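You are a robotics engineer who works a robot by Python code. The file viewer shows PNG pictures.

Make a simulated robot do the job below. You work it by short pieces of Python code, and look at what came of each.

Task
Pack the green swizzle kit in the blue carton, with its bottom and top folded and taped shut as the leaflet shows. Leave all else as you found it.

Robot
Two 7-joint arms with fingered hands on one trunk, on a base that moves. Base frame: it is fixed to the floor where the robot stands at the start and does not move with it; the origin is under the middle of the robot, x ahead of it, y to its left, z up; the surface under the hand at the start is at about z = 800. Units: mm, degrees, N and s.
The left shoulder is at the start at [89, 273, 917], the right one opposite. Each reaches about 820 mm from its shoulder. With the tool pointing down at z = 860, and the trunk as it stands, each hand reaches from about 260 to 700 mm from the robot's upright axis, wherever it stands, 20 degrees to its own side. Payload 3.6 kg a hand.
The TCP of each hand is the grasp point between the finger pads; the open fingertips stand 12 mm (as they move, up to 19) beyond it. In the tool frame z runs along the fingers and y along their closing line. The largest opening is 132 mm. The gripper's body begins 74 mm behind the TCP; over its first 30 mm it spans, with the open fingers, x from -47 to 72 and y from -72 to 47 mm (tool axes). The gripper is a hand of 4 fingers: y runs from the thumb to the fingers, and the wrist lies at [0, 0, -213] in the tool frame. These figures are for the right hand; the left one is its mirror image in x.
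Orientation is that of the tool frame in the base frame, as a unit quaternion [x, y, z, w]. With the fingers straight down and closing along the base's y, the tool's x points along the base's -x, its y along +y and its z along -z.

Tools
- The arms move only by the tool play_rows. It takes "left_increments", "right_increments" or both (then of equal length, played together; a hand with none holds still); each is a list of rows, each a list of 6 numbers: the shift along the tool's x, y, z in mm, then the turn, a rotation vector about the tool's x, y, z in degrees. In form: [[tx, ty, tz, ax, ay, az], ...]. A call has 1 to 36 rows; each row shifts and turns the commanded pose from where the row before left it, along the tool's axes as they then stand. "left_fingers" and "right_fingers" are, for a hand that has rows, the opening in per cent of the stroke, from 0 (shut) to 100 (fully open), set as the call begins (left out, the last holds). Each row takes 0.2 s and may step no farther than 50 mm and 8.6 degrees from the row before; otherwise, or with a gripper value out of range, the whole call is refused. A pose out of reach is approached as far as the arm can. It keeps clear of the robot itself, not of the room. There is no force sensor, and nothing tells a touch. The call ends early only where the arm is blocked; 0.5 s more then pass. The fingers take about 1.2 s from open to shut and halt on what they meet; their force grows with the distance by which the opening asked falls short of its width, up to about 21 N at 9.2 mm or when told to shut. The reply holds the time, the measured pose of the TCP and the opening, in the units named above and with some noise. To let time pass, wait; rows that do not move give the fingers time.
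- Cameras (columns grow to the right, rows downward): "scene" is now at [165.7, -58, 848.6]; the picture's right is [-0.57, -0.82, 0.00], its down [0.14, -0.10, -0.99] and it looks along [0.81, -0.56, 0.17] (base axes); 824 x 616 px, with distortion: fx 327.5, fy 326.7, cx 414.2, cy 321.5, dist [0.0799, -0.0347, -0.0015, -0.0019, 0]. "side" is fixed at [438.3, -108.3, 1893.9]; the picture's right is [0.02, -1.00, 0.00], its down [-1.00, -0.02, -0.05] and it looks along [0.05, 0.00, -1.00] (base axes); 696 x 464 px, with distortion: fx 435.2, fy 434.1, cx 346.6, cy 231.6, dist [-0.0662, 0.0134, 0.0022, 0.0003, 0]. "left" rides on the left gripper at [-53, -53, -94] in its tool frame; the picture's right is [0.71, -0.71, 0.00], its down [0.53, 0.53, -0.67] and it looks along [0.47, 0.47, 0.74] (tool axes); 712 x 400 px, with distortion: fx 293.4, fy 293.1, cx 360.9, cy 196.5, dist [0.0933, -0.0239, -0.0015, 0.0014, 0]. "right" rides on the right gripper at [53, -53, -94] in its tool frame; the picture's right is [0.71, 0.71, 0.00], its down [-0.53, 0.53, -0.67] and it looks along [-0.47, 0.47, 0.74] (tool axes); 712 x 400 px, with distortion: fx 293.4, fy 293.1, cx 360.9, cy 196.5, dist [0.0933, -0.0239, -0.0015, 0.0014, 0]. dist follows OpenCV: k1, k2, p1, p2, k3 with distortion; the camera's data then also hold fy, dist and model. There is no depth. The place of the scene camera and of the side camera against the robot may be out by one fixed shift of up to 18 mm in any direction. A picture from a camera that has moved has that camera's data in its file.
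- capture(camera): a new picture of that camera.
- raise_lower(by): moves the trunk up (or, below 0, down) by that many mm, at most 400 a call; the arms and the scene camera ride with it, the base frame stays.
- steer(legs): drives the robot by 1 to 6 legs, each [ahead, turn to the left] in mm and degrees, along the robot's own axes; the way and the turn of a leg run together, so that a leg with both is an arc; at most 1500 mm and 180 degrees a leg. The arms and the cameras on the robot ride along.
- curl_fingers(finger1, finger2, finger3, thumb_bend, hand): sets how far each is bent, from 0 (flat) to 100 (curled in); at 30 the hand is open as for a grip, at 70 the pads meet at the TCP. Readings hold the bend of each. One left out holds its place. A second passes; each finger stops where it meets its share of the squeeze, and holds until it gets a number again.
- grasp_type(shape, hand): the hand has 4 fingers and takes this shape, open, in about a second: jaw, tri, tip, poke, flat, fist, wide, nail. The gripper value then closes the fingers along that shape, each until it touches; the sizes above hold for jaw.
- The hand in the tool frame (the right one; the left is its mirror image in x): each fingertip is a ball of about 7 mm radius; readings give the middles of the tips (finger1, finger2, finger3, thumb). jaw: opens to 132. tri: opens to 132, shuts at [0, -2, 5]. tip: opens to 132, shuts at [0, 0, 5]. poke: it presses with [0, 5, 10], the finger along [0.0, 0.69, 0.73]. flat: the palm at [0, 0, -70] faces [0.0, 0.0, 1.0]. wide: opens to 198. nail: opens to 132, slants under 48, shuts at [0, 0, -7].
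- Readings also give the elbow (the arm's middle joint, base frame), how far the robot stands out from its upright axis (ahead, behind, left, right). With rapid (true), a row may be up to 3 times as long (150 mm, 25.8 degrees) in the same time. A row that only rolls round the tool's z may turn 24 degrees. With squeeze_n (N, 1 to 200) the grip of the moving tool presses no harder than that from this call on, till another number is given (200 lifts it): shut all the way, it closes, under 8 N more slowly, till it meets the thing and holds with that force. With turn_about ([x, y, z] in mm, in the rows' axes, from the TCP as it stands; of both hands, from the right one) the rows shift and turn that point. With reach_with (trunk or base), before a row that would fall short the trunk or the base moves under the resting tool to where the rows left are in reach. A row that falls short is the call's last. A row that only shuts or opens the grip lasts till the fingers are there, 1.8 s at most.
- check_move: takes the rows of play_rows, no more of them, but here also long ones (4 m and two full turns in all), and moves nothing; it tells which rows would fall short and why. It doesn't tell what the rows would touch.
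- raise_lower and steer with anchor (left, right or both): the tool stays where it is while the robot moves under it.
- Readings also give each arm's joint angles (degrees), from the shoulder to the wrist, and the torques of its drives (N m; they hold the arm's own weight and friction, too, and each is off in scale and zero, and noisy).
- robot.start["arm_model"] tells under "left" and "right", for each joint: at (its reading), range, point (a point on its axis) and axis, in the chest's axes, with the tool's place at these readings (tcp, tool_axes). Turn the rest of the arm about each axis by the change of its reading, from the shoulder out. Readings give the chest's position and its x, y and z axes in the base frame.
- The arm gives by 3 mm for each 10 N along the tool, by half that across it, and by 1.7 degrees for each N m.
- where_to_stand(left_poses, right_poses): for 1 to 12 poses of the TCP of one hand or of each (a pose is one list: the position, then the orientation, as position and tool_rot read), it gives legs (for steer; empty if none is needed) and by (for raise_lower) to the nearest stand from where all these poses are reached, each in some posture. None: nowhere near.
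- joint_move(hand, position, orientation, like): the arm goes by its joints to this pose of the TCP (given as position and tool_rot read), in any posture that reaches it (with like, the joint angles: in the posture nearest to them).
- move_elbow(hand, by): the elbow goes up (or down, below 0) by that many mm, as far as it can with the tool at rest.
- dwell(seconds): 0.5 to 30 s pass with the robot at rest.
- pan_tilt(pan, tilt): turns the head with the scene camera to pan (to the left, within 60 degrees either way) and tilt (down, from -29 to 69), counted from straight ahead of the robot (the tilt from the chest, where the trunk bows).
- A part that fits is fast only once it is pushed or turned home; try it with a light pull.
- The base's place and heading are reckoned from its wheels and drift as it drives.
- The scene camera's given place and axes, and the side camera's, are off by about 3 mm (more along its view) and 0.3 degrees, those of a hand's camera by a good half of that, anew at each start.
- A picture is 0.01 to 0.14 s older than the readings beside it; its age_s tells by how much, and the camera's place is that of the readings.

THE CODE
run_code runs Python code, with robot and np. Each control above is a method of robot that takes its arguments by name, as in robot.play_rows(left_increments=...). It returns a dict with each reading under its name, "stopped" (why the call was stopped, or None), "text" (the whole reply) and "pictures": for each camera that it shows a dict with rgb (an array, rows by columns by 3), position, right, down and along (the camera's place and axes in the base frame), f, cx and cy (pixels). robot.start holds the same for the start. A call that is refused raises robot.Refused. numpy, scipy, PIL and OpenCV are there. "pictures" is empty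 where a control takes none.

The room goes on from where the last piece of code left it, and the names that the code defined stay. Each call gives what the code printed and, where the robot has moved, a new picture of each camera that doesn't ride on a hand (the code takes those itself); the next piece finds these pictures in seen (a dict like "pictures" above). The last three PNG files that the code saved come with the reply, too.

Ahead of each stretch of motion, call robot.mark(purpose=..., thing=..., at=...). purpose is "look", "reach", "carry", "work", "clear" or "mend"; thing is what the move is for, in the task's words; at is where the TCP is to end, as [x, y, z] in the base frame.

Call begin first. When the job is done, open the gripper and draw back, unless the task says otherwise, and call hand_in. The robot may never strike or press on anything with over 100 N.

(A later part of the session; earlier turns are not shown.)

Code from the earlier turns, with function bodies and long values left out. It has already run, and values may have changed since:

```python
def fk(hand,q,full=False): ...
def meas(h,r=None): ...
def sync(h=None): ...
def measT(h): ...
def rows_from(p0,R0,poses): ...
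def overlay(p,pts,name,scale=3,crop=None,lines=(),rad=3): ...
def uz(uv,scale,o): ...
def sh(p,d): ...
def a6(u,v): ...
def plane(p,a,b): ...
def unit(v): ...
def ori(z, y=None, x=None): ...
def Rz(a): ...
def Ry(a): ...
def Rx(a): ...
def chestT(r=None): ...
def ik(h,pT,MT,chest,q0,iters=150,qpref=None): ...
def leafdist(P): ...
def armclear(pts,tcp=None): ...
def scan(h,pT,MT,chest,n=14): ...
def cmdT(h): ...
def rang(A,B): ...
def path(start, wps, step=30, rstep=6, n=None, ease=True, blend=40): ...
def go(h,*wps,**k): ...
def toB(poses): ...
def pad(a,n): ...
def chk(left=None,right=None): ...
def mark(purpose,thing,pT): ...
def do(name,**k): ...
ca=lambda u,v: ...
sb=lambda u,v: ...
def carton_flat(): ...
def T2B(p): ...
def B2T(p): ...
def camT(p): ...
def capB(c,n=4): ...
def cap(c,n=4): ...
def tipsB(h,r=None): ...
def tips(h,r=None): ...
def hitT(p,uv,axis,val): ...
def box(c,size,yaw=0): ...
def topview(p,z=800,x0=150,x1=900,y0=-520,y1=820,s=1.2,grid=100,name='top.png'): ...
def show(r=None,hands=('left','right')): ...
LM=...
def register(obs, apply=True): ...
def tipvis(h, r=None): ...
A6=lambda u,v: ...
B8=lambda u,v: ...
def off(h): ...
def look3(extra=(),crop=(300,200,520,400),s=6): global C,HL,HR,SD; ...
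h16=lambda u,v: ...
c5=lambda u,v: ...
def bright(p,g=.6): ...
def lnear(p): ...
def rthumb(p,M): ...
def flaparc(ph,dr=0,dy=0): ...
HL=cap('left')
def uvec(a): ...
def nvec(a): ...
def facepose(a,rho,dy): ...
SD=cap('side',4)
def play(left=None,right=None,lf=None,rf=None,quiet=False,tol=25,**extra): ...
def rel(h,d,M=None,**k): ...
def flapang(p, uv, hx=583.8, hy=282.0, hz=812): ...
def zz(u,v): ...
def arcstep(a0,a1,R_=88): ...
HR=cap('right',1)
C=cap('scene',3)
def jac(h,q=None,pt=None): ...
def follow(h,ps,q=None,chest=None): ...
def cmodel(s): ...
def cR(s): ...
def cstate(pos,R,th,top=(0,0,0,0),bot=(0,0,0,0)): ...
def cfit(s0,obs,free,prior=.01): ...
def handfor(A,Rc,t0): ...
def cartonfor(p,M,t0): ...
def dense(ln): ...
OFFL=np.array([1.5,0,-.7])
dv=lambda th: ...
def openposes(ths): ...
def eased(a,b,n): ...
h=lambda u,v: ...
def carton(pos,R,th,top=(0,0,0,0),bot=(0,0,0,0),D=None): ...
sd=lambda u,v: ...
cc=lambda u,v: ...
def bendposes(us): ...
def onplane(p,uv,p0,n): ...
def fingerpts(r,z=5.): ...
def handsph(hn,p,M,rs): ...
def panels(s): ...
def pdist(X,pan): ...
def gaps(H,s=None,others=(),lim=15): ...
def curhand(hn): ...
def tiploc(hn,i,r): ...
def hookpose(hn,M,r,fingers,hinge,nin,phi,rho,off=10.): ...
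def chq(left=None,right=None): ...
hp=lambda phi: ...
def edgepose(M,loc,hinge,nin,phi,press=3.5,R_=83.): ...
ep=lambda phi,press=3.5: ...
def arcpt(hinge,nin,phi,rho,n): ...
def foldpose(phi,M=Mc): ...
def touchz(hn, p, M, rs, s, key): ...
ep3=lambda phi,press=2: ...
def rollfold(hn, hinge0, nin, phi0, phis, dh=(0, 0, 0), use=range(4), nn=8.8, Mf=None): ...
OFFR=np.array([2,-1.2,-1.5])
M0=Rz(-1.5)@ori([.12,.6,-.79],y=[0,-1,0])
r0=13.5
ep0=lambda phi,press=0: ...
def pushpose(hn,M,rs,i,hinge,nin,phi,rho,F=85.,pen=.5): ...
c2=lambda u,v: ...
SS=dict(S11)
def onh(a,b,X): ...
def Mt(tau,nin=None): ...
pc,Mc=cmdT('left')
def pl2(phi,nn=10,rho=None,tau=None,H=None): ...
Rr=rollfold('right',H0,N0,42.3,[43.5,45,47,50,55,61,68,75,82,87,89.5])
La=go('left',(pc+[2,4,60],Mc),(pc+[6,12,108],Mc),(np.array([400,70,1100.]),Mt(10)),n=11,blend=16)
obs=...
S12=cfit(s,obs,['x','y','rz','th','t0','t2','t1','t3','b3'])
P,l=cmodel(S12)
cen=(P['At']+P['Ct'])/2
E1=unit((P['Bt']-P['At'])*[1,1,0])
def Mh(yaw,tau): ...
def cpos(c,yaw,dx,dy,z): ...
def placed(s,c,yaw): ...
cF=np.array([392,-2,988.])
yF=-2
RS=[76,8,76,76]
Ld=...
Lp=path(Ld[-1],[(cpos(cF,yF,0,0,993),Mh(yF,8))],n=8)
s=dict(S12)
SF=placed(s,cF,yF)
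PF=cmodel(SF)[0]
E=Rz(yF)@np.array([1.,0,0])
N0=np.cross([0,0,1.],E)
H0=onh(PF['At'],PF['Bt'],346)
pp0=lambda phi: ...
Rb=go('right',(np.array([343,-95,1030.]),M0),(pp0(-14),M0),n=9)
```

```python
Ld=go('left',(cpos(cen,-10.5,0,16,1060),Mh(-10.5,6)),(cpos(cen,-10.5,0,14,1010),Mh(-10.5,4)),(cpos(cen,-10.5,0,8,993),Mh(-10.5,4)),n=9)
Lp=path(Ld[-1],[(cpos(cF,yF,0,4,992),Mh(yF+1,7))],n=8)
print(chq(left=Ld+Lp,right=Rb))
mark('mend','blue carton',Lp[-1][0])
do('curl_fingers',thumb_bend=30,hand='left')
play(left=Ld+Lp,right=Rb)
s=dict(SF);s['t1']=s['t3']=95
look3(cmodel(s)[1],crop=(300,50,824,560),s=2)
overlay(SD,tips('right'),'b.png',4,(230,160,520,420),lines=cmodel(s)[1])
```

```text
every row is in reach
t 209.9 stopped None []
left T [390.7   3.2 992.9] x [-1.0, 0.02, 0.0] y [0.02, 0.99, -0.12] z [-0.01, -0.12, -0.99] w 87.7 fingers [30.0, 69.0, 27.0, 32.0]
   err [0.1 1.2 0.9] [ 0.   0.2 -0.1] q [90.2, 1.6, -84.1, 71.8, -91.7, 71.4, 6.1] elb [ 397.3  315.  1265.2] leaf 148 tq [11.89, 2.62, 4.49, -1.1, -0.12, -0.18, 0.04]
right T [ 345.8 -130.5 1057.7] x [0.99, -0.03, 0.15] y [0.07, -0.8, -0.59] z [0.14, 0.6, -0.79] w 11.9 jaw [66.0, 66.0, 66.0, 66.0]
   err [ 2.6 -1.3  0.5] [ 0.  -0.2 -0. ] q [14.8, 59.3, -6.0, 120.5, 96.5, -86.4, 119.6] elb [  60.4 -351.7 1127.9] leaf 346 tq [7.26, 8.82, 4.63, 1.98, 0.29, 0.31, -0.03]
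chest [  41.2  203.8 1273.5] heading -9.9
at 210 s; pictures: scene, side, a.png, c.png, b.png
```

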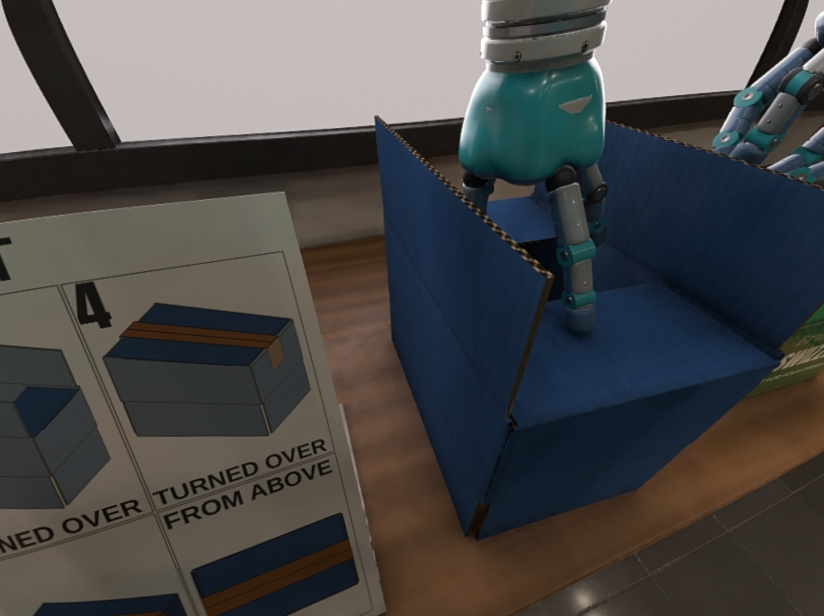

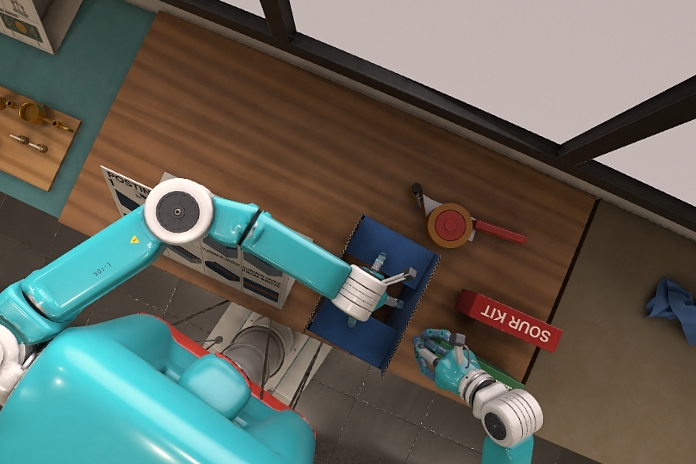

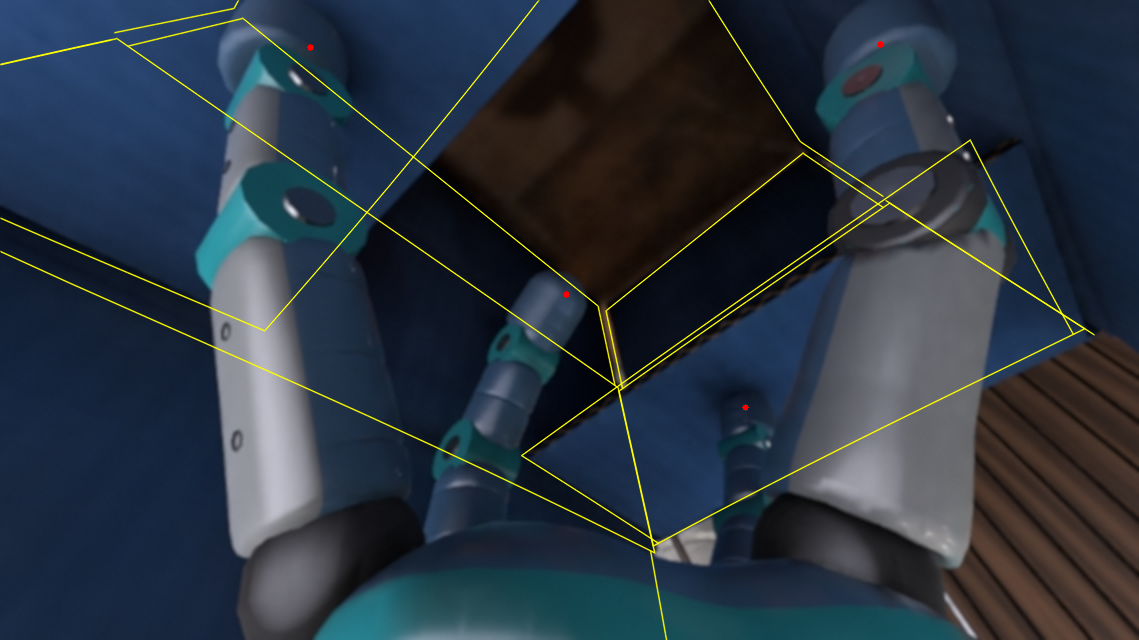

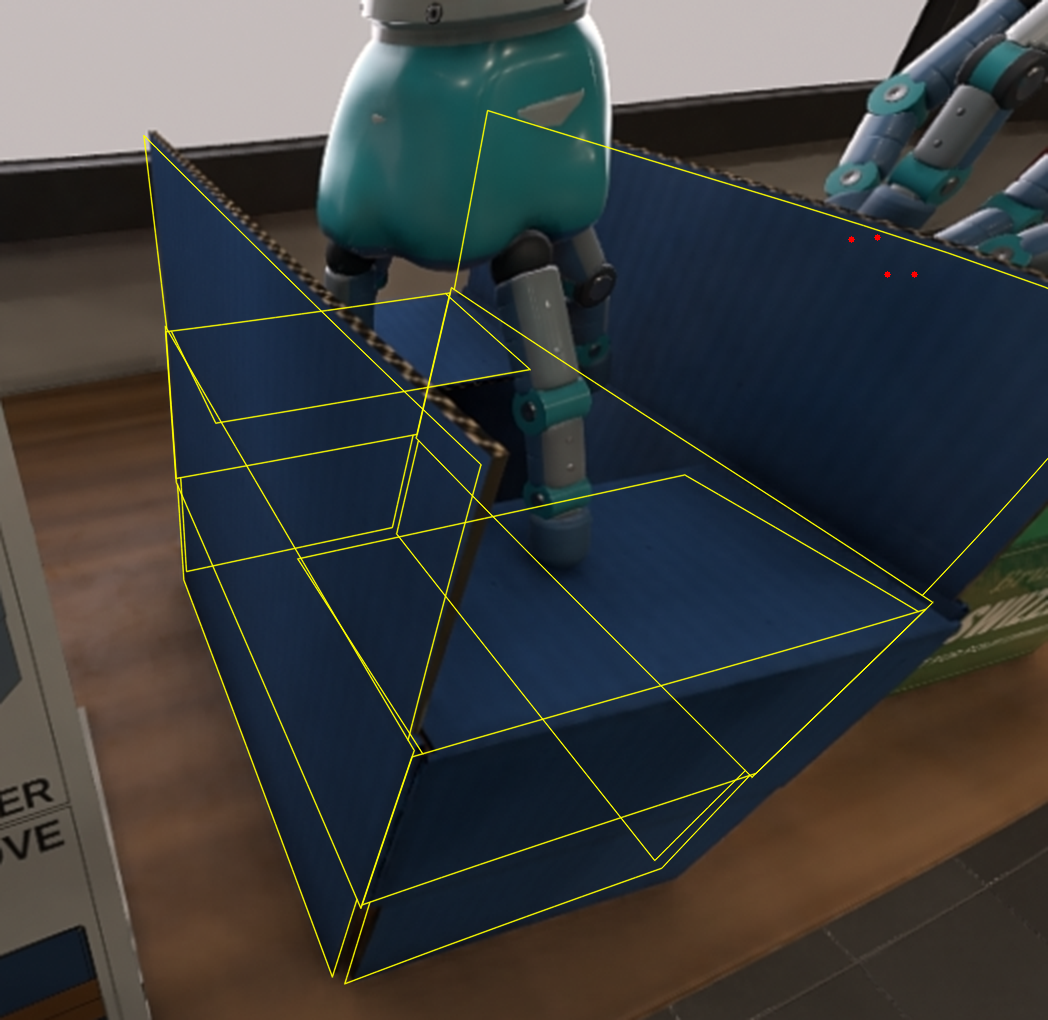

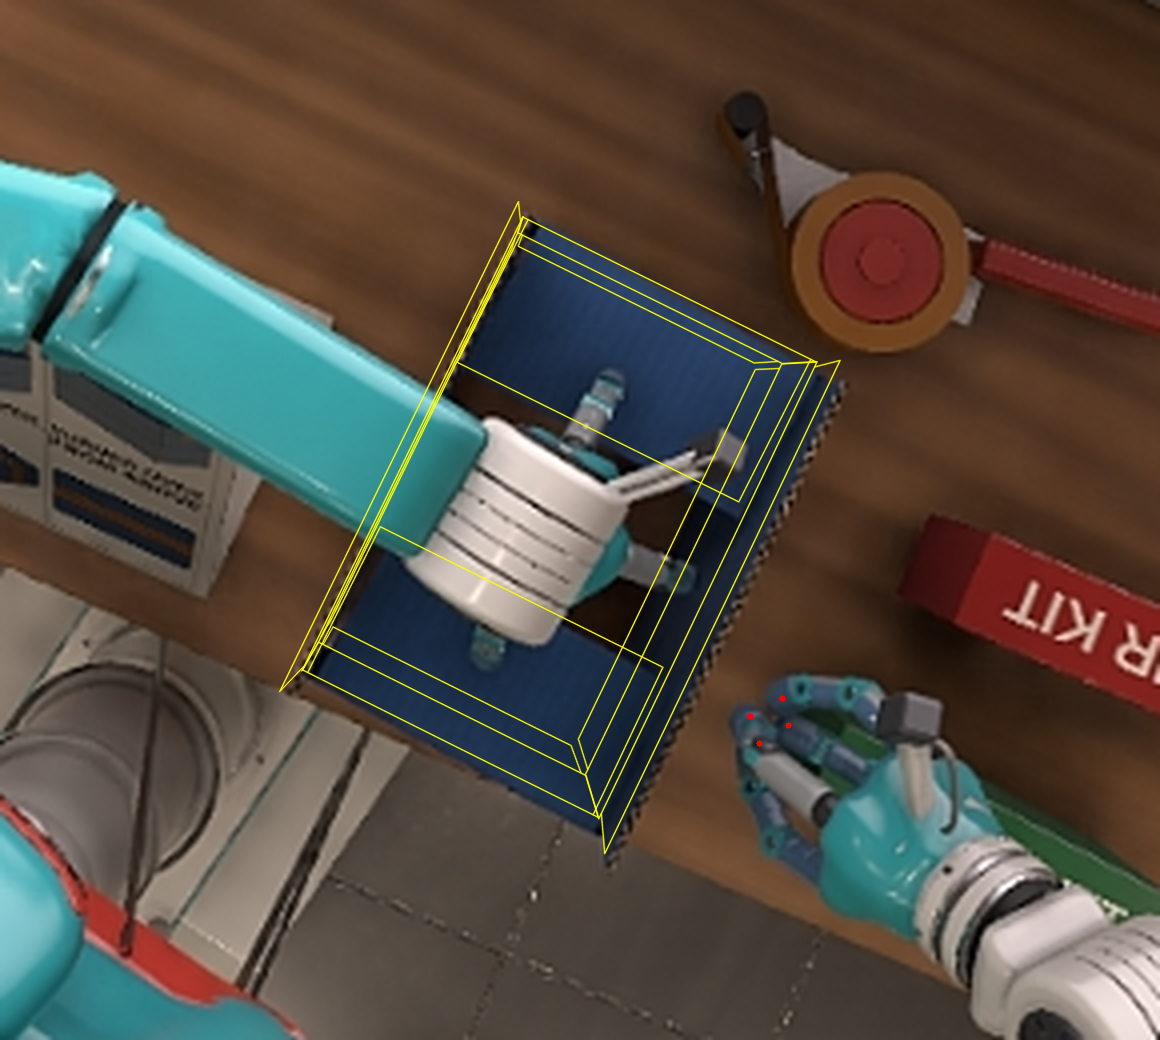

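```python
obs=[(C,'Dt',c2(424,745)),(C,'At',c2(962,610)),(C,'t2b',c2(499,453)),(C,'t2a',c2(152,132)),(C,'b3a',c2(358,980)),(C,'b3b',c2(675,877)),(C,'t3b',c2(695,466)),(HL,'t3b',h(1020,140)),(HL,'At',h(1095,335)),(SD,'t0a',(230+611/4,160+863/4)),(SD,'t0b',(230+843/4,160+383/4))]
s=dict(SF);s['t1']=s['t3']=95
S13=cfit(s,obs,['x','y','rz','th','t0','t2','t3'])
P,l=cmodel(S13);cen=(P['At']+P['Ct'])/2;E=unit((P['Bt']-P['At'])*[1,1,0]);yw=np.degrees(np.arctan2(E[1],E[0]));print(cen,yw)
pt=cpos(cen,yw,1,38,991);Mt_=Mh(yw,2.5)
for a in (50,60,70,80,90):
    s=dict(S13);s['t0']=a;s['t1']=s['t3']=96;print(a,gaps(handsph('left',pt+OFFL,Mt_,[76,8,76,8]),s,lim=10))
print(pt)
```

```text
{'x': 253.2, 'y': -85.3, 'rz': -0.0, 'th': 87.7, 't0': 1.9, 't2': -2.2, 't3': 91.5}
res [('Dt', [0.0, -0.6]), ('At', [-2.6, 0.2]), ('t2b', [0.2, 2.0]), ('t2a', [0.0, 0.7]), ('b3a', [-3.8, -0.6]), ('b3b', [-0.4, -0.9]), ('t3b', [8.5, 0.4]), ('t3b', [-0.2, 0.2]), ('At', [9.3, 0.8]), ('t0a', [-0.4, 0.9]), ('t0b', [0.5, -2.5])]
axes [[0.999, -0.036, 0.0], [0.036, 0.999, 0.0], [0.0, 0.0, 1.0]]
[389.8  -5.3 988.2] -2.03537977728665
50 {'t1': (-4.2, 'f1.0'), 't2': (-1.0, 'f2.7'), 't3': (-4.3, 'f3.0')}
60 {'t0': (4.0, 'f4.4'), 't1': (-4.2, 'f1.0'), 't2': (-1.0, 'f2.7'), 't3': (-4.3, 'f3.0')}
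70 {'t0': (1.1, 'f4.4'), 't1': (-4.2, 'f1.0'), 't2': (-1.0, 'f2.7'), 't3': (-4.3, 'f3.0')}
80 {'t0': (4.8, 'f4.3'), 't1': (-4.2, 'f1.0'), 't2': (-1.0, 'f2.7'), 't3': (-4.3, 'f3.0')}
90 {'t0': (9.9, 'f4.2'), 't1': (-4.2, 'f1.0'), 't2': (-1.0, 'f2.7'), 't3': (-4.3, 'f3.0')}
[390.6  32.6 991. ]
at 210 s; pictures: none, as the robot has not moved
```

```python
N0=np.cross([0,0,1.],E);N2=-N0;H0=onh(P['At'],P['Bt'],348)
pt=cpos(cen,yw,1,37,992)
mark('mend','blue carton',pt)
do('curl_fingers',thumb_bend=69,hand='left')
play(left=go('left',(pt,Mt_),n=6),right=go('right',(pp0(-3),M0),n=6))
s=dict(S13);s['t1']=s['t3']=95
look3(cmodel(s)[1],crop=(300,50,824,560),s=2)
```

```text
t 212.9 stopped None []
left T [389.8  31.9 992.3] x [-1.0, 0.04, 0.0] y [0.04, 1.0, -0.05] z [-0.0, -0.05, -1.0] w 63.3 fingers [25.0, 69.0, 24.0, 69.0]
   err [-0.8  0.2  0.3] [-0.2  0.1 -0.2] q [90.7, 4.3, -85.4, 76.1, -90.7, 74.5, 6.7] elb [ 403.7  326.  1273.2] leaf 126 tq [11.27, 3.85, 3.95, -0.56, -0.1, 0.27, 0.0]
right T [ 347.7 -118.5 1060.9] x [0.99, -0.03, 0.15] y [0.07, -0.8, -0.59] z [0.14, 0.6, -0.79] w 11.9 jaw [66.0, 66.0, 66.0, 66.0]
   err [ 2.  -2.  -1.1] [ 0.  -0.3 -0.1] q [16.6, 58.6, -7.5, 121.7, 95.7, -86.2, 122.3] elb [  69.8 -348.6 1127. ] leaf 334 tq [7.24, 8.69, 4.63, 2.44, 0.21, 0.4, -0.01]
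chest [  41.2  203.4 1273.5] heading -9.9
at 213 s; pictures: scene, side, a.png, b.png, c.png
```

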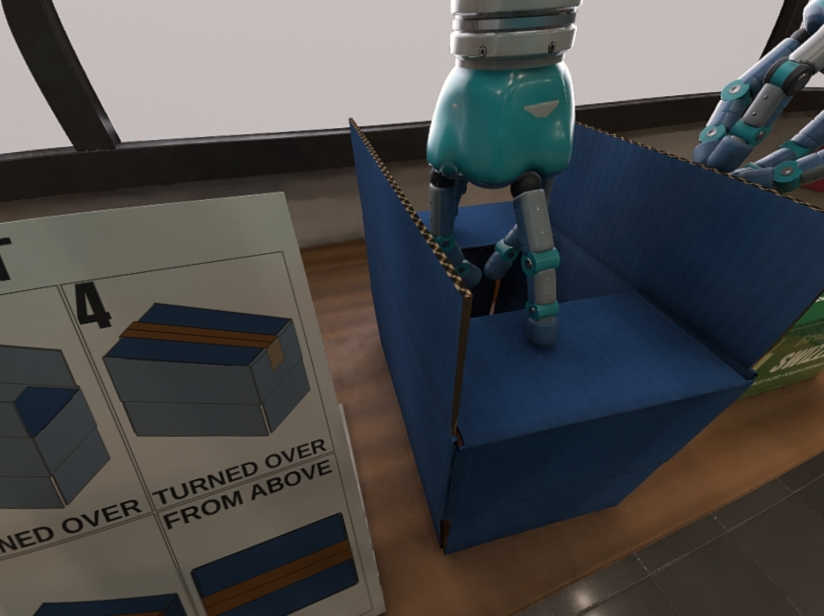

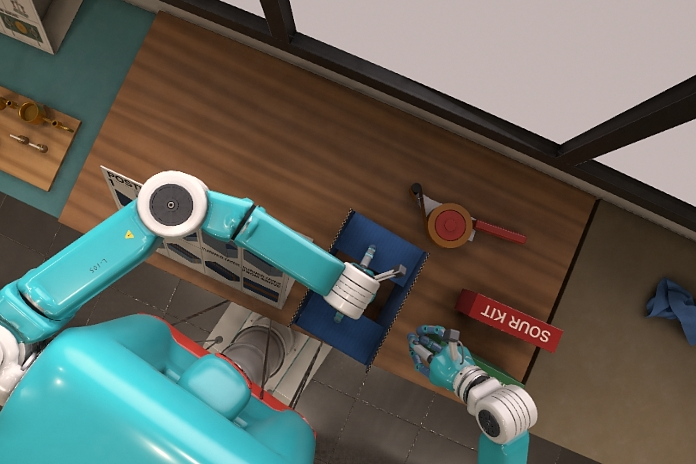

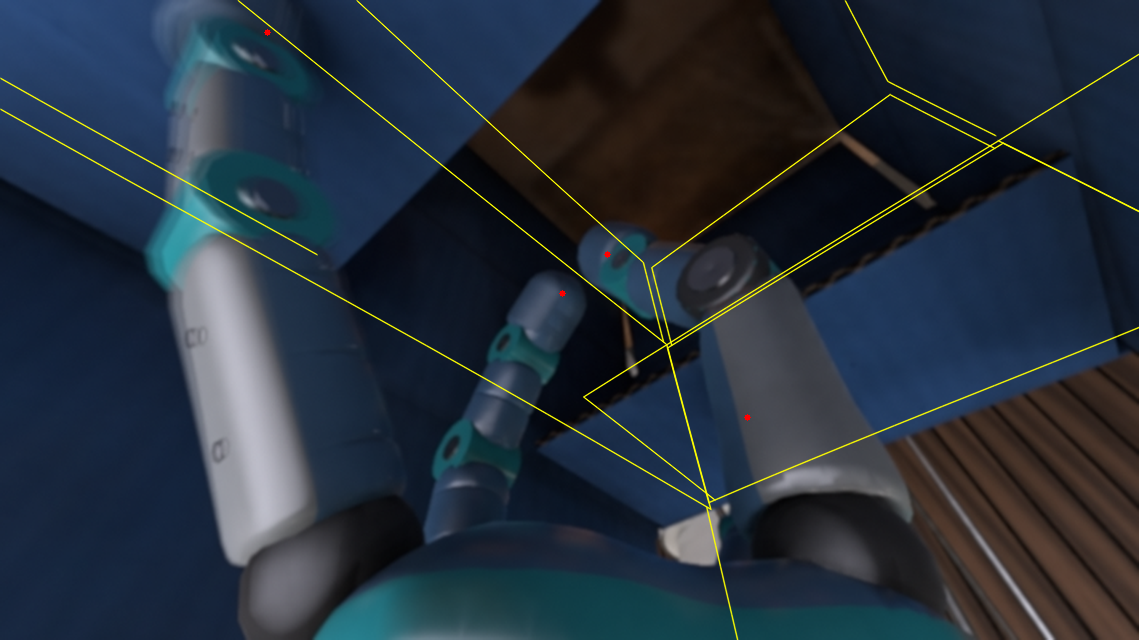

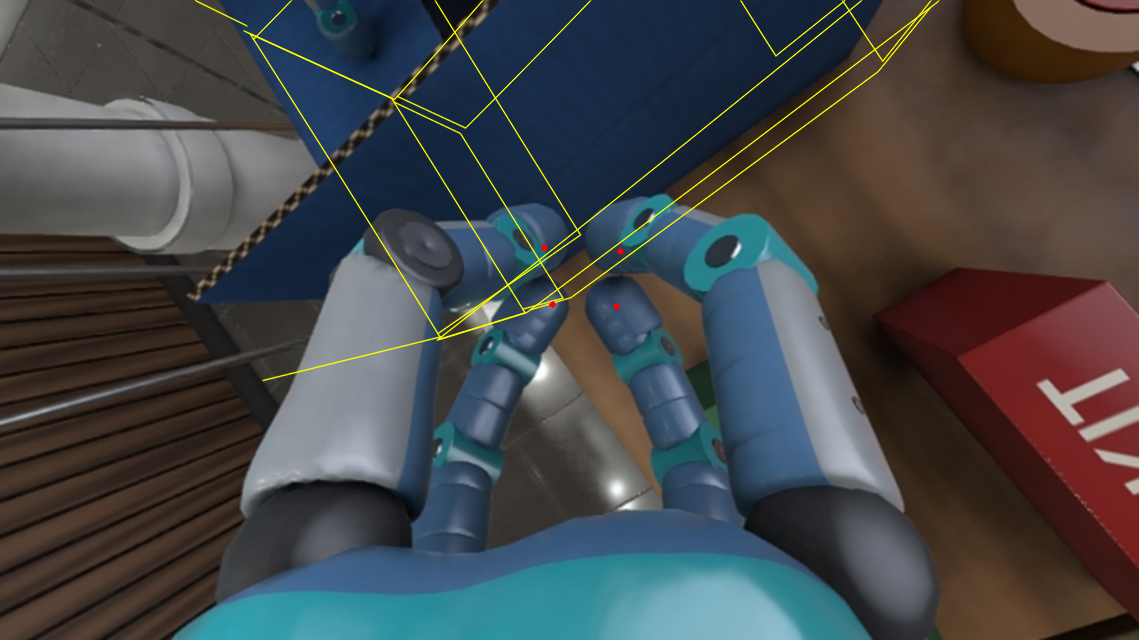

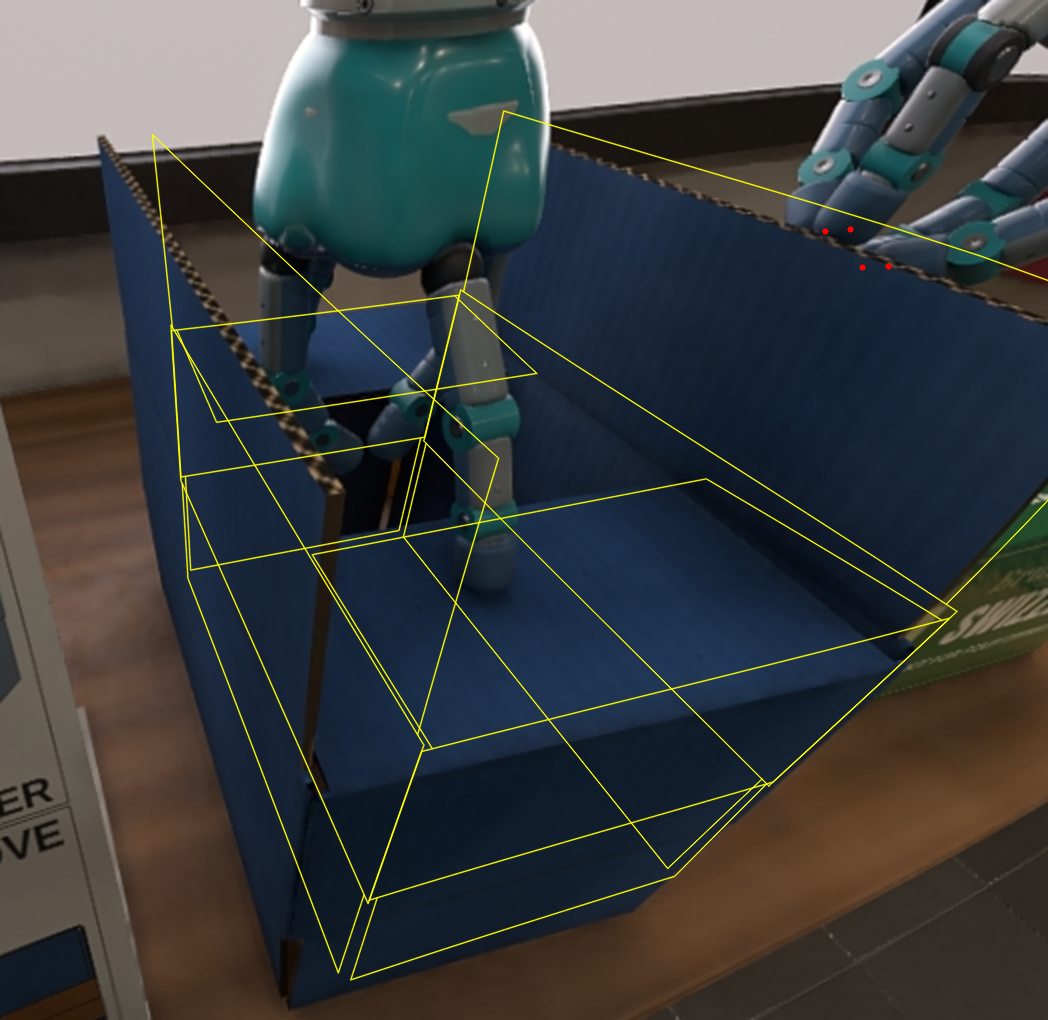

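```python
obs=[(C,'Dt',c2(313,780)),(C,'At',c2(908,650)),(C,'t2b',c2(335,490)),(C,'t2a',c2(102,138)),(C,'b3a',c2(290,1006)),(C,'b3b',c2(632,908)),(HL,'t3b',h(1068,155)),(HL,'t3a',h(537,445)),(HR,'t0a',h(194,297))]
s=dict(S13);s['y']+=30
S14=cfit(s,obs,['x','y','rz','th','t0','t2','t3'])
P,l=cmodel(S14);cen=(P['At']+P['Ct'])/2;E=unit((P['Bt']-P['At'])*[1,1,0]);yw=np.degrees(np.arctan2(E[1],E[0]));print(cen,yw)
overlay(C,tips('right'),'c.png',2,(300,50,824,560),lines=l);overlay(SD,tips('right'),'b.png',4,(230,160,520,420),lines=l)
print(tips('left'))
```

```text
{'x': 247.9, 'y': -55.7, 'rz': -1.8, 'th': 87.5, 't0': 4.4, 't2': -2.4, 't3': 90.1}
res [('Dt', [1.4, -0.5]), ('At', [-1.8, 0.6]), ('t2b', [0.1, 1.3]), ('t2a', [0.0, -0.6]), ('b3a', [-1.8, 0.0]), ('b3b', [-0.0, 0.6]), ('t3b', [0.1, -2.0]), ('t3a', [-1.1, 0.6]), ('t0a', [-2.6, 0.6])]
axes [[0.998, -0.067, 0.0], [0.067, 0.998, 0.0], [0.0, 0.0, 1.0]]
[387.1  20.  988.2] -3.8340952978873686
[[468.1  29.1 989.5]
 [390.4  39.2 987.1]
 [311.   35.4 991.1]
 [389.5  22.7 986.2]]
at 213 s; pictures: c.png, b.png
```

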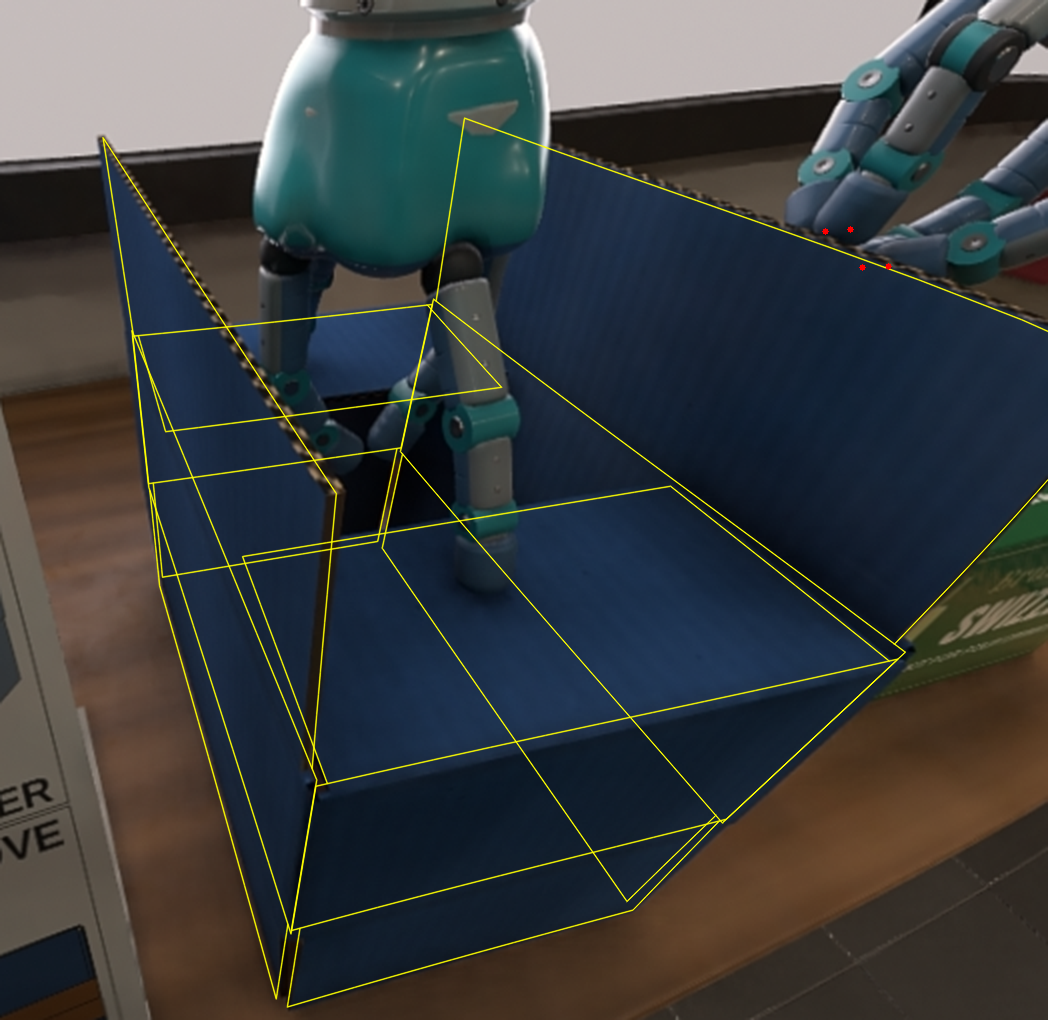

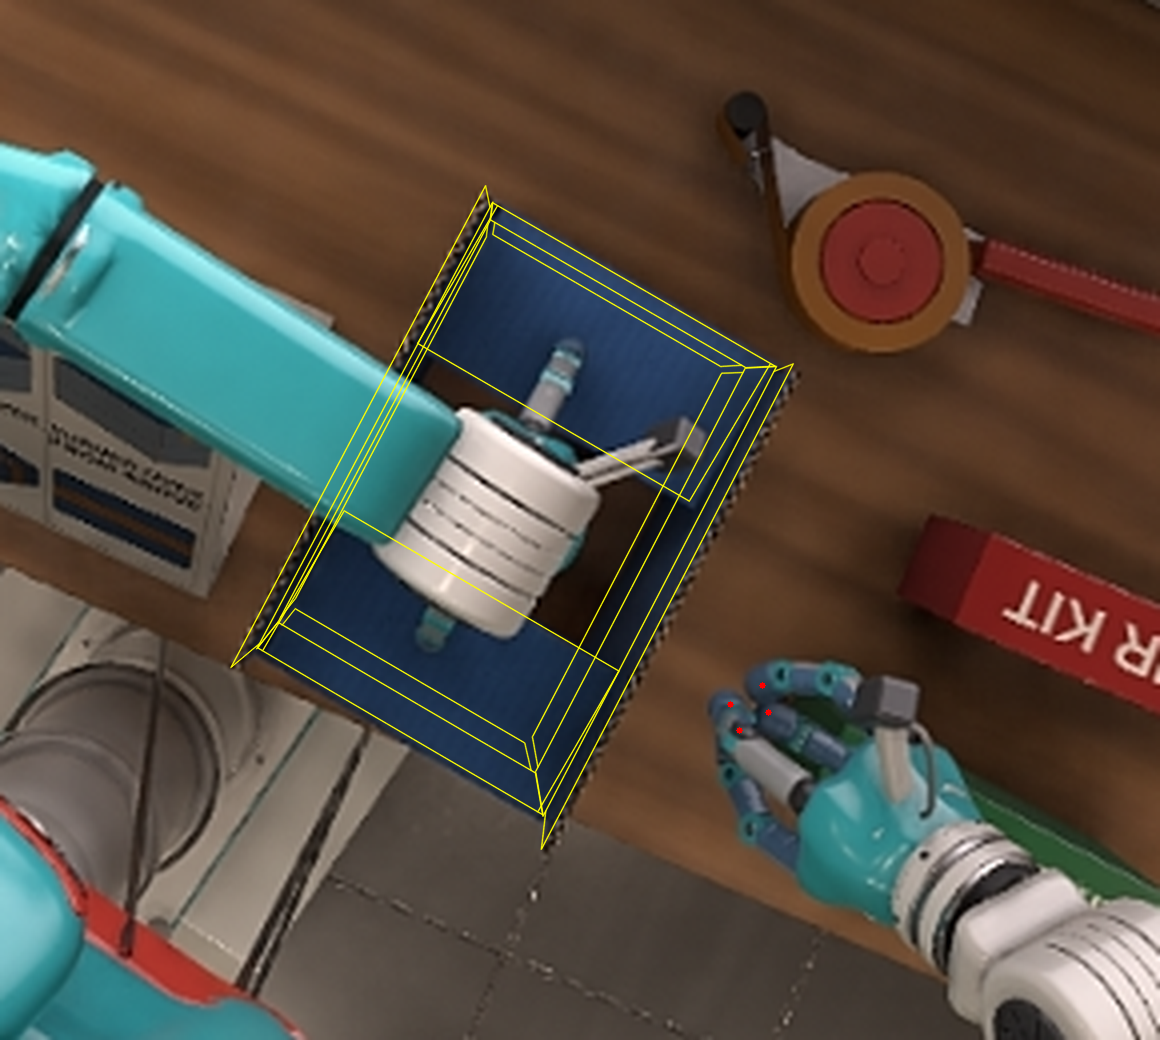

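```python
N0=np.cross([0,0,1.],E);N2=-N0;H0=onh(P['At'],P['Bt'],344)
pc,Mc=cmdT('left');pt=cpos(cen,yw,0,37,991);Mt_=Mh(yw,1)
mark('mend','blue carton',pt)
Lh=go('left',(pc+[0,0,36],Mc),(pt+[0,-1,37],Mt_),(pt,Mt_),n=9,blend=10)
print([p.round().tolist() for p,M in Lh])
play(left=Lh,right=go('right',(pp0(-1),M0),n=9))
s=dict(S14);s['t1']=s['t3']=95
look3(cmodel(s)[1],crop=(300,50,824,560),s=2)
```

```text
[[391.0, 32.0, 997.0], [391.0, 32.0, 1008.0], [391.0, 32.0, 1021.0], [390.0, 38.0, 1027.0], [389.0, 50.0, 1027.0], [388.0, 56.0, 1020.0], [388.0, 57.0, 1007.0], [388.0, 57.0, 996.0], [388.0, 57.0, 991.0]]
t 215.4 stopped None []
left T [389.5  57.4 992.6] x [-1.0, 0.07, -0.0] y [0.07, 1.0, -0.02] z [-0.0, -0.02, -1.0] w 64.5 fingers [24.0, 69.0, 30.0, 69.0]
   err [1.4 0.5 1.6] [-0.3 -0.1 -0.1] q [90.4, 8.1, -86.2, 82.3, -91.0, 75.3, 7.4] elb [ 413.1  342.5 1273.7] leaf 103 tq [11.05, 2.41, 4.0, -0.33, 0.04, 0.04, 0.03]
right T [ 343.1  -86.9 1061.6] x [0.99, -0.03, 0.15] y [0.07, -0.8, -0.59] z [0.14, 0.6, -0.79] w 11.9 jaw [66.0, 66.0, 66.0, 66.0]
   err [ 1.7 -0.1 -0.9] [ 0.  -0.2 -0. ] q [18.2, 56.1, -10.1, 126.0, 92.6, -85.7, 128.1] elb [  78.3 -343.9 1119.7] leaf 305 tq [7.05, 8.18, 4.96, 2.17, 0.32, 0.35, -0.1]
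chest [  41.2  203.6 1273.4] heading -9.9
at 215 s; pictures: scene, side, a.png, b.png, c.png
```

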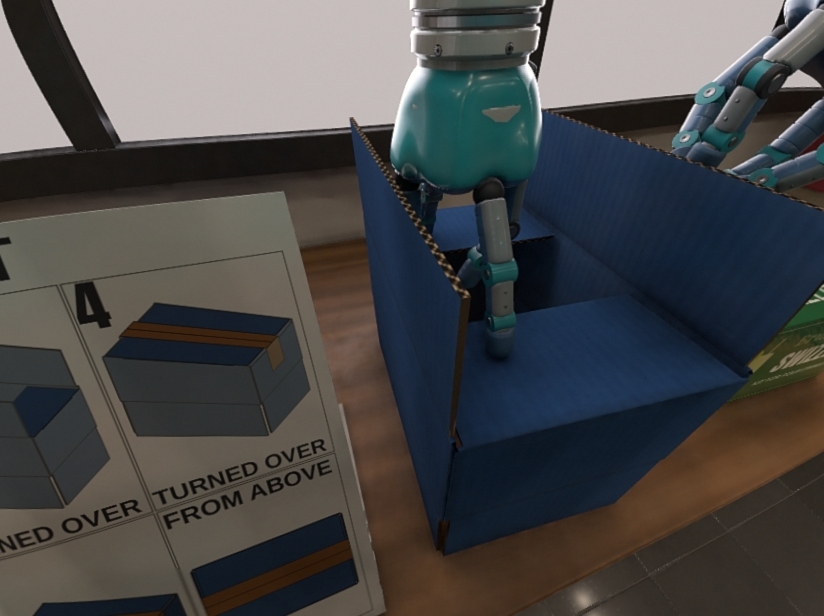

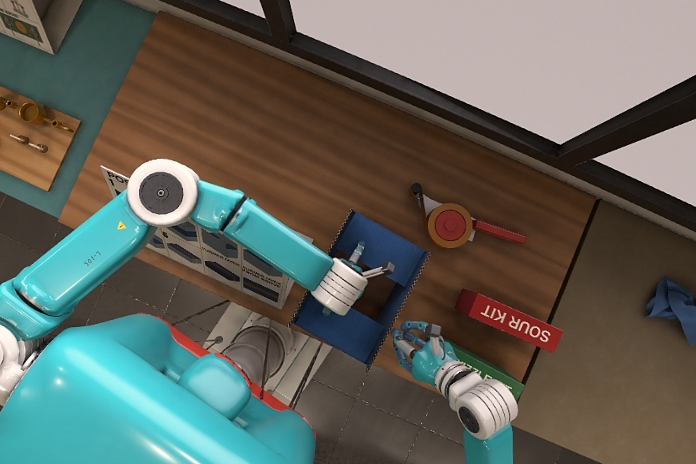

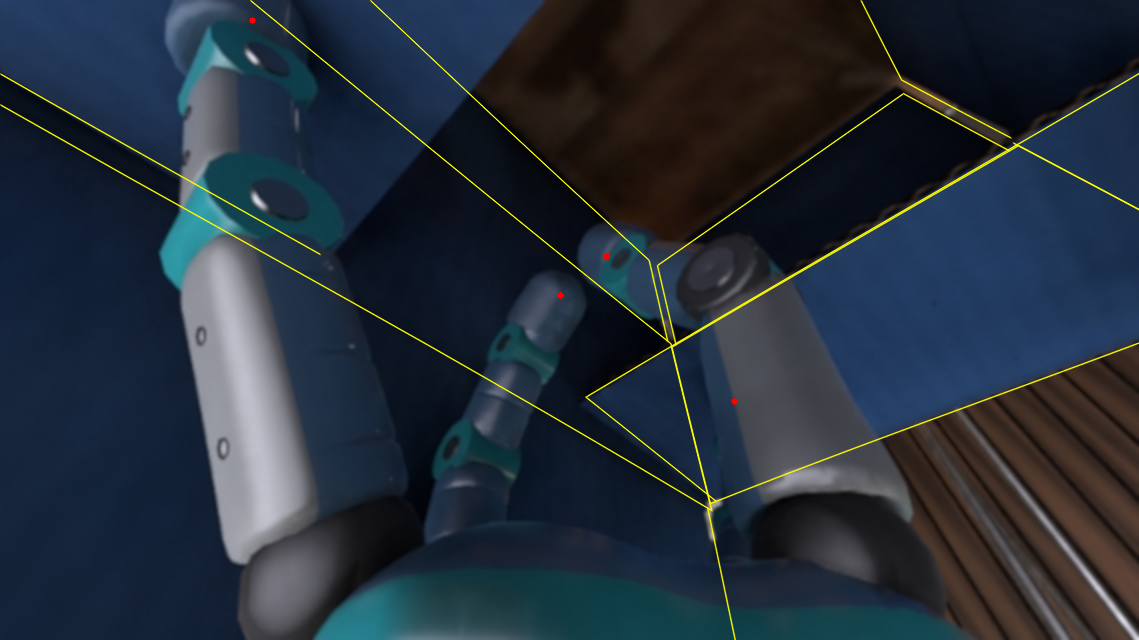

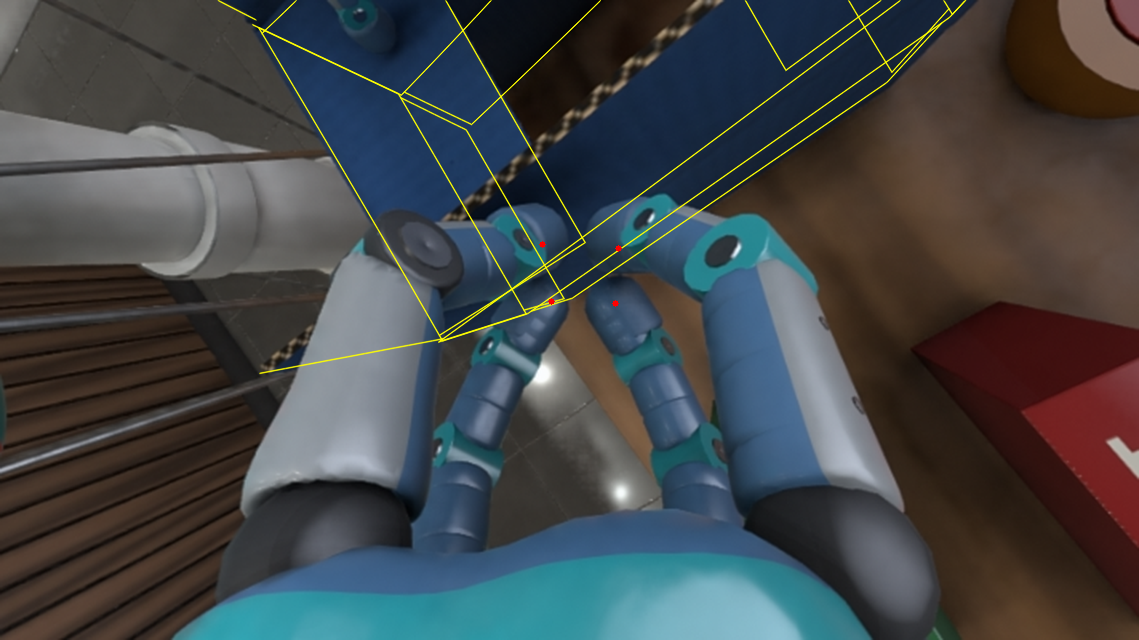

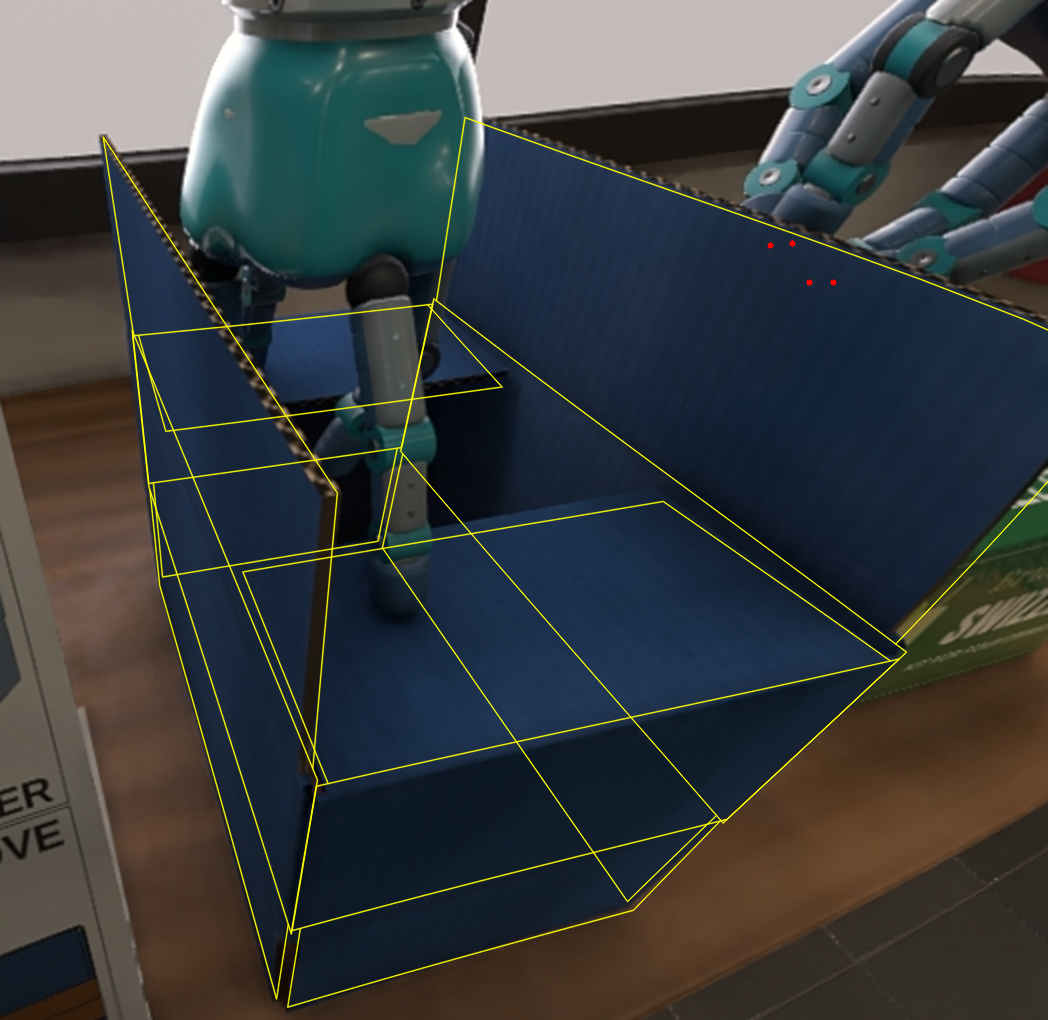

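```python
Rf_=[(pp0(a),M0) for a in (3,9,17,25,33,41,49,56,62,66,68)]
print([p.round().tolist() for p,M in Rf_])
Hl=curhand('left');print([gaps(handsph('right',p,M,r0),None,[Hl],15) for p,M in Rf_[-3:]])
mark('work','long flap',Rf_[-1][0])
play(left=rel('left',[0,0,-5],n=2),right=Rf_)
s=dict(S14);s['t1']=s['t3']=98;s['t0']=68
look3(cmodel(s)[1],crop=(300,50,824,560),s=2)
```

```text
[[342.0, -81.0, 1062.0], [342.0, -72.0, 1061.0], [343.0, -63.0, 1057.0], [344.0, -54.0, 1053.0], [344.0, -46.0, 1047.0], [345.0, -39.0, 1041.0], [345.0, -34.0, 1034.0], [345.0, -31.0, 1029.0], [345.0, -30.0, 1025.0], [345.0, -29.0, 1023.0], [345.0, -28.0, 1022.0]]
[{}, {}, {}]
t 218.1 stopped None []
left T [388.8  59.3 987.6] x [-1.0, 0.07, -0.0] y [0.07, 1.0, -0.02] z [-0.0, -0.02, -1.0] w 64.8 fingers [24.0, 69.0, 29.0, 69.0]
   err [0.7 2.3 1.6] [-0.2 -0.  -0.2] q [89.9, 7.9, -86.6, 81.9, -91.4, 75.0, 7.2] elb [ 413.6  342.4 1268.4] leaf 101 tq [11.35, 2.96, 3.99, -0.37, -0.07, -0.21, 0.02]
right T [ 346.8  -31.4 1024. ] x [0.99, -0.03, 0.16] y [0.07, -0.8, -0.59] z [0.14, 0.6, -0.79] w 12.0 jaw [66.0, 68.0, 68.0, 67.0]
   err [ 1.4 -2.9  2.1] [ 0.1 -0.3 -0.2] q [20.4, 49.2, -20.8, 127.7, 81.4, -82.1, 133.6] elb [ 101.2 -319.  1091.4] leaf 245 tq [5.65, 5.67, 1.59, 2.06, -0.01, -0.06, -0.03]
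chest [  40.8  203.7 1273.4] heading -9.9
at 218 s; pictures: scene, side, a.png, b.png, c.png
```

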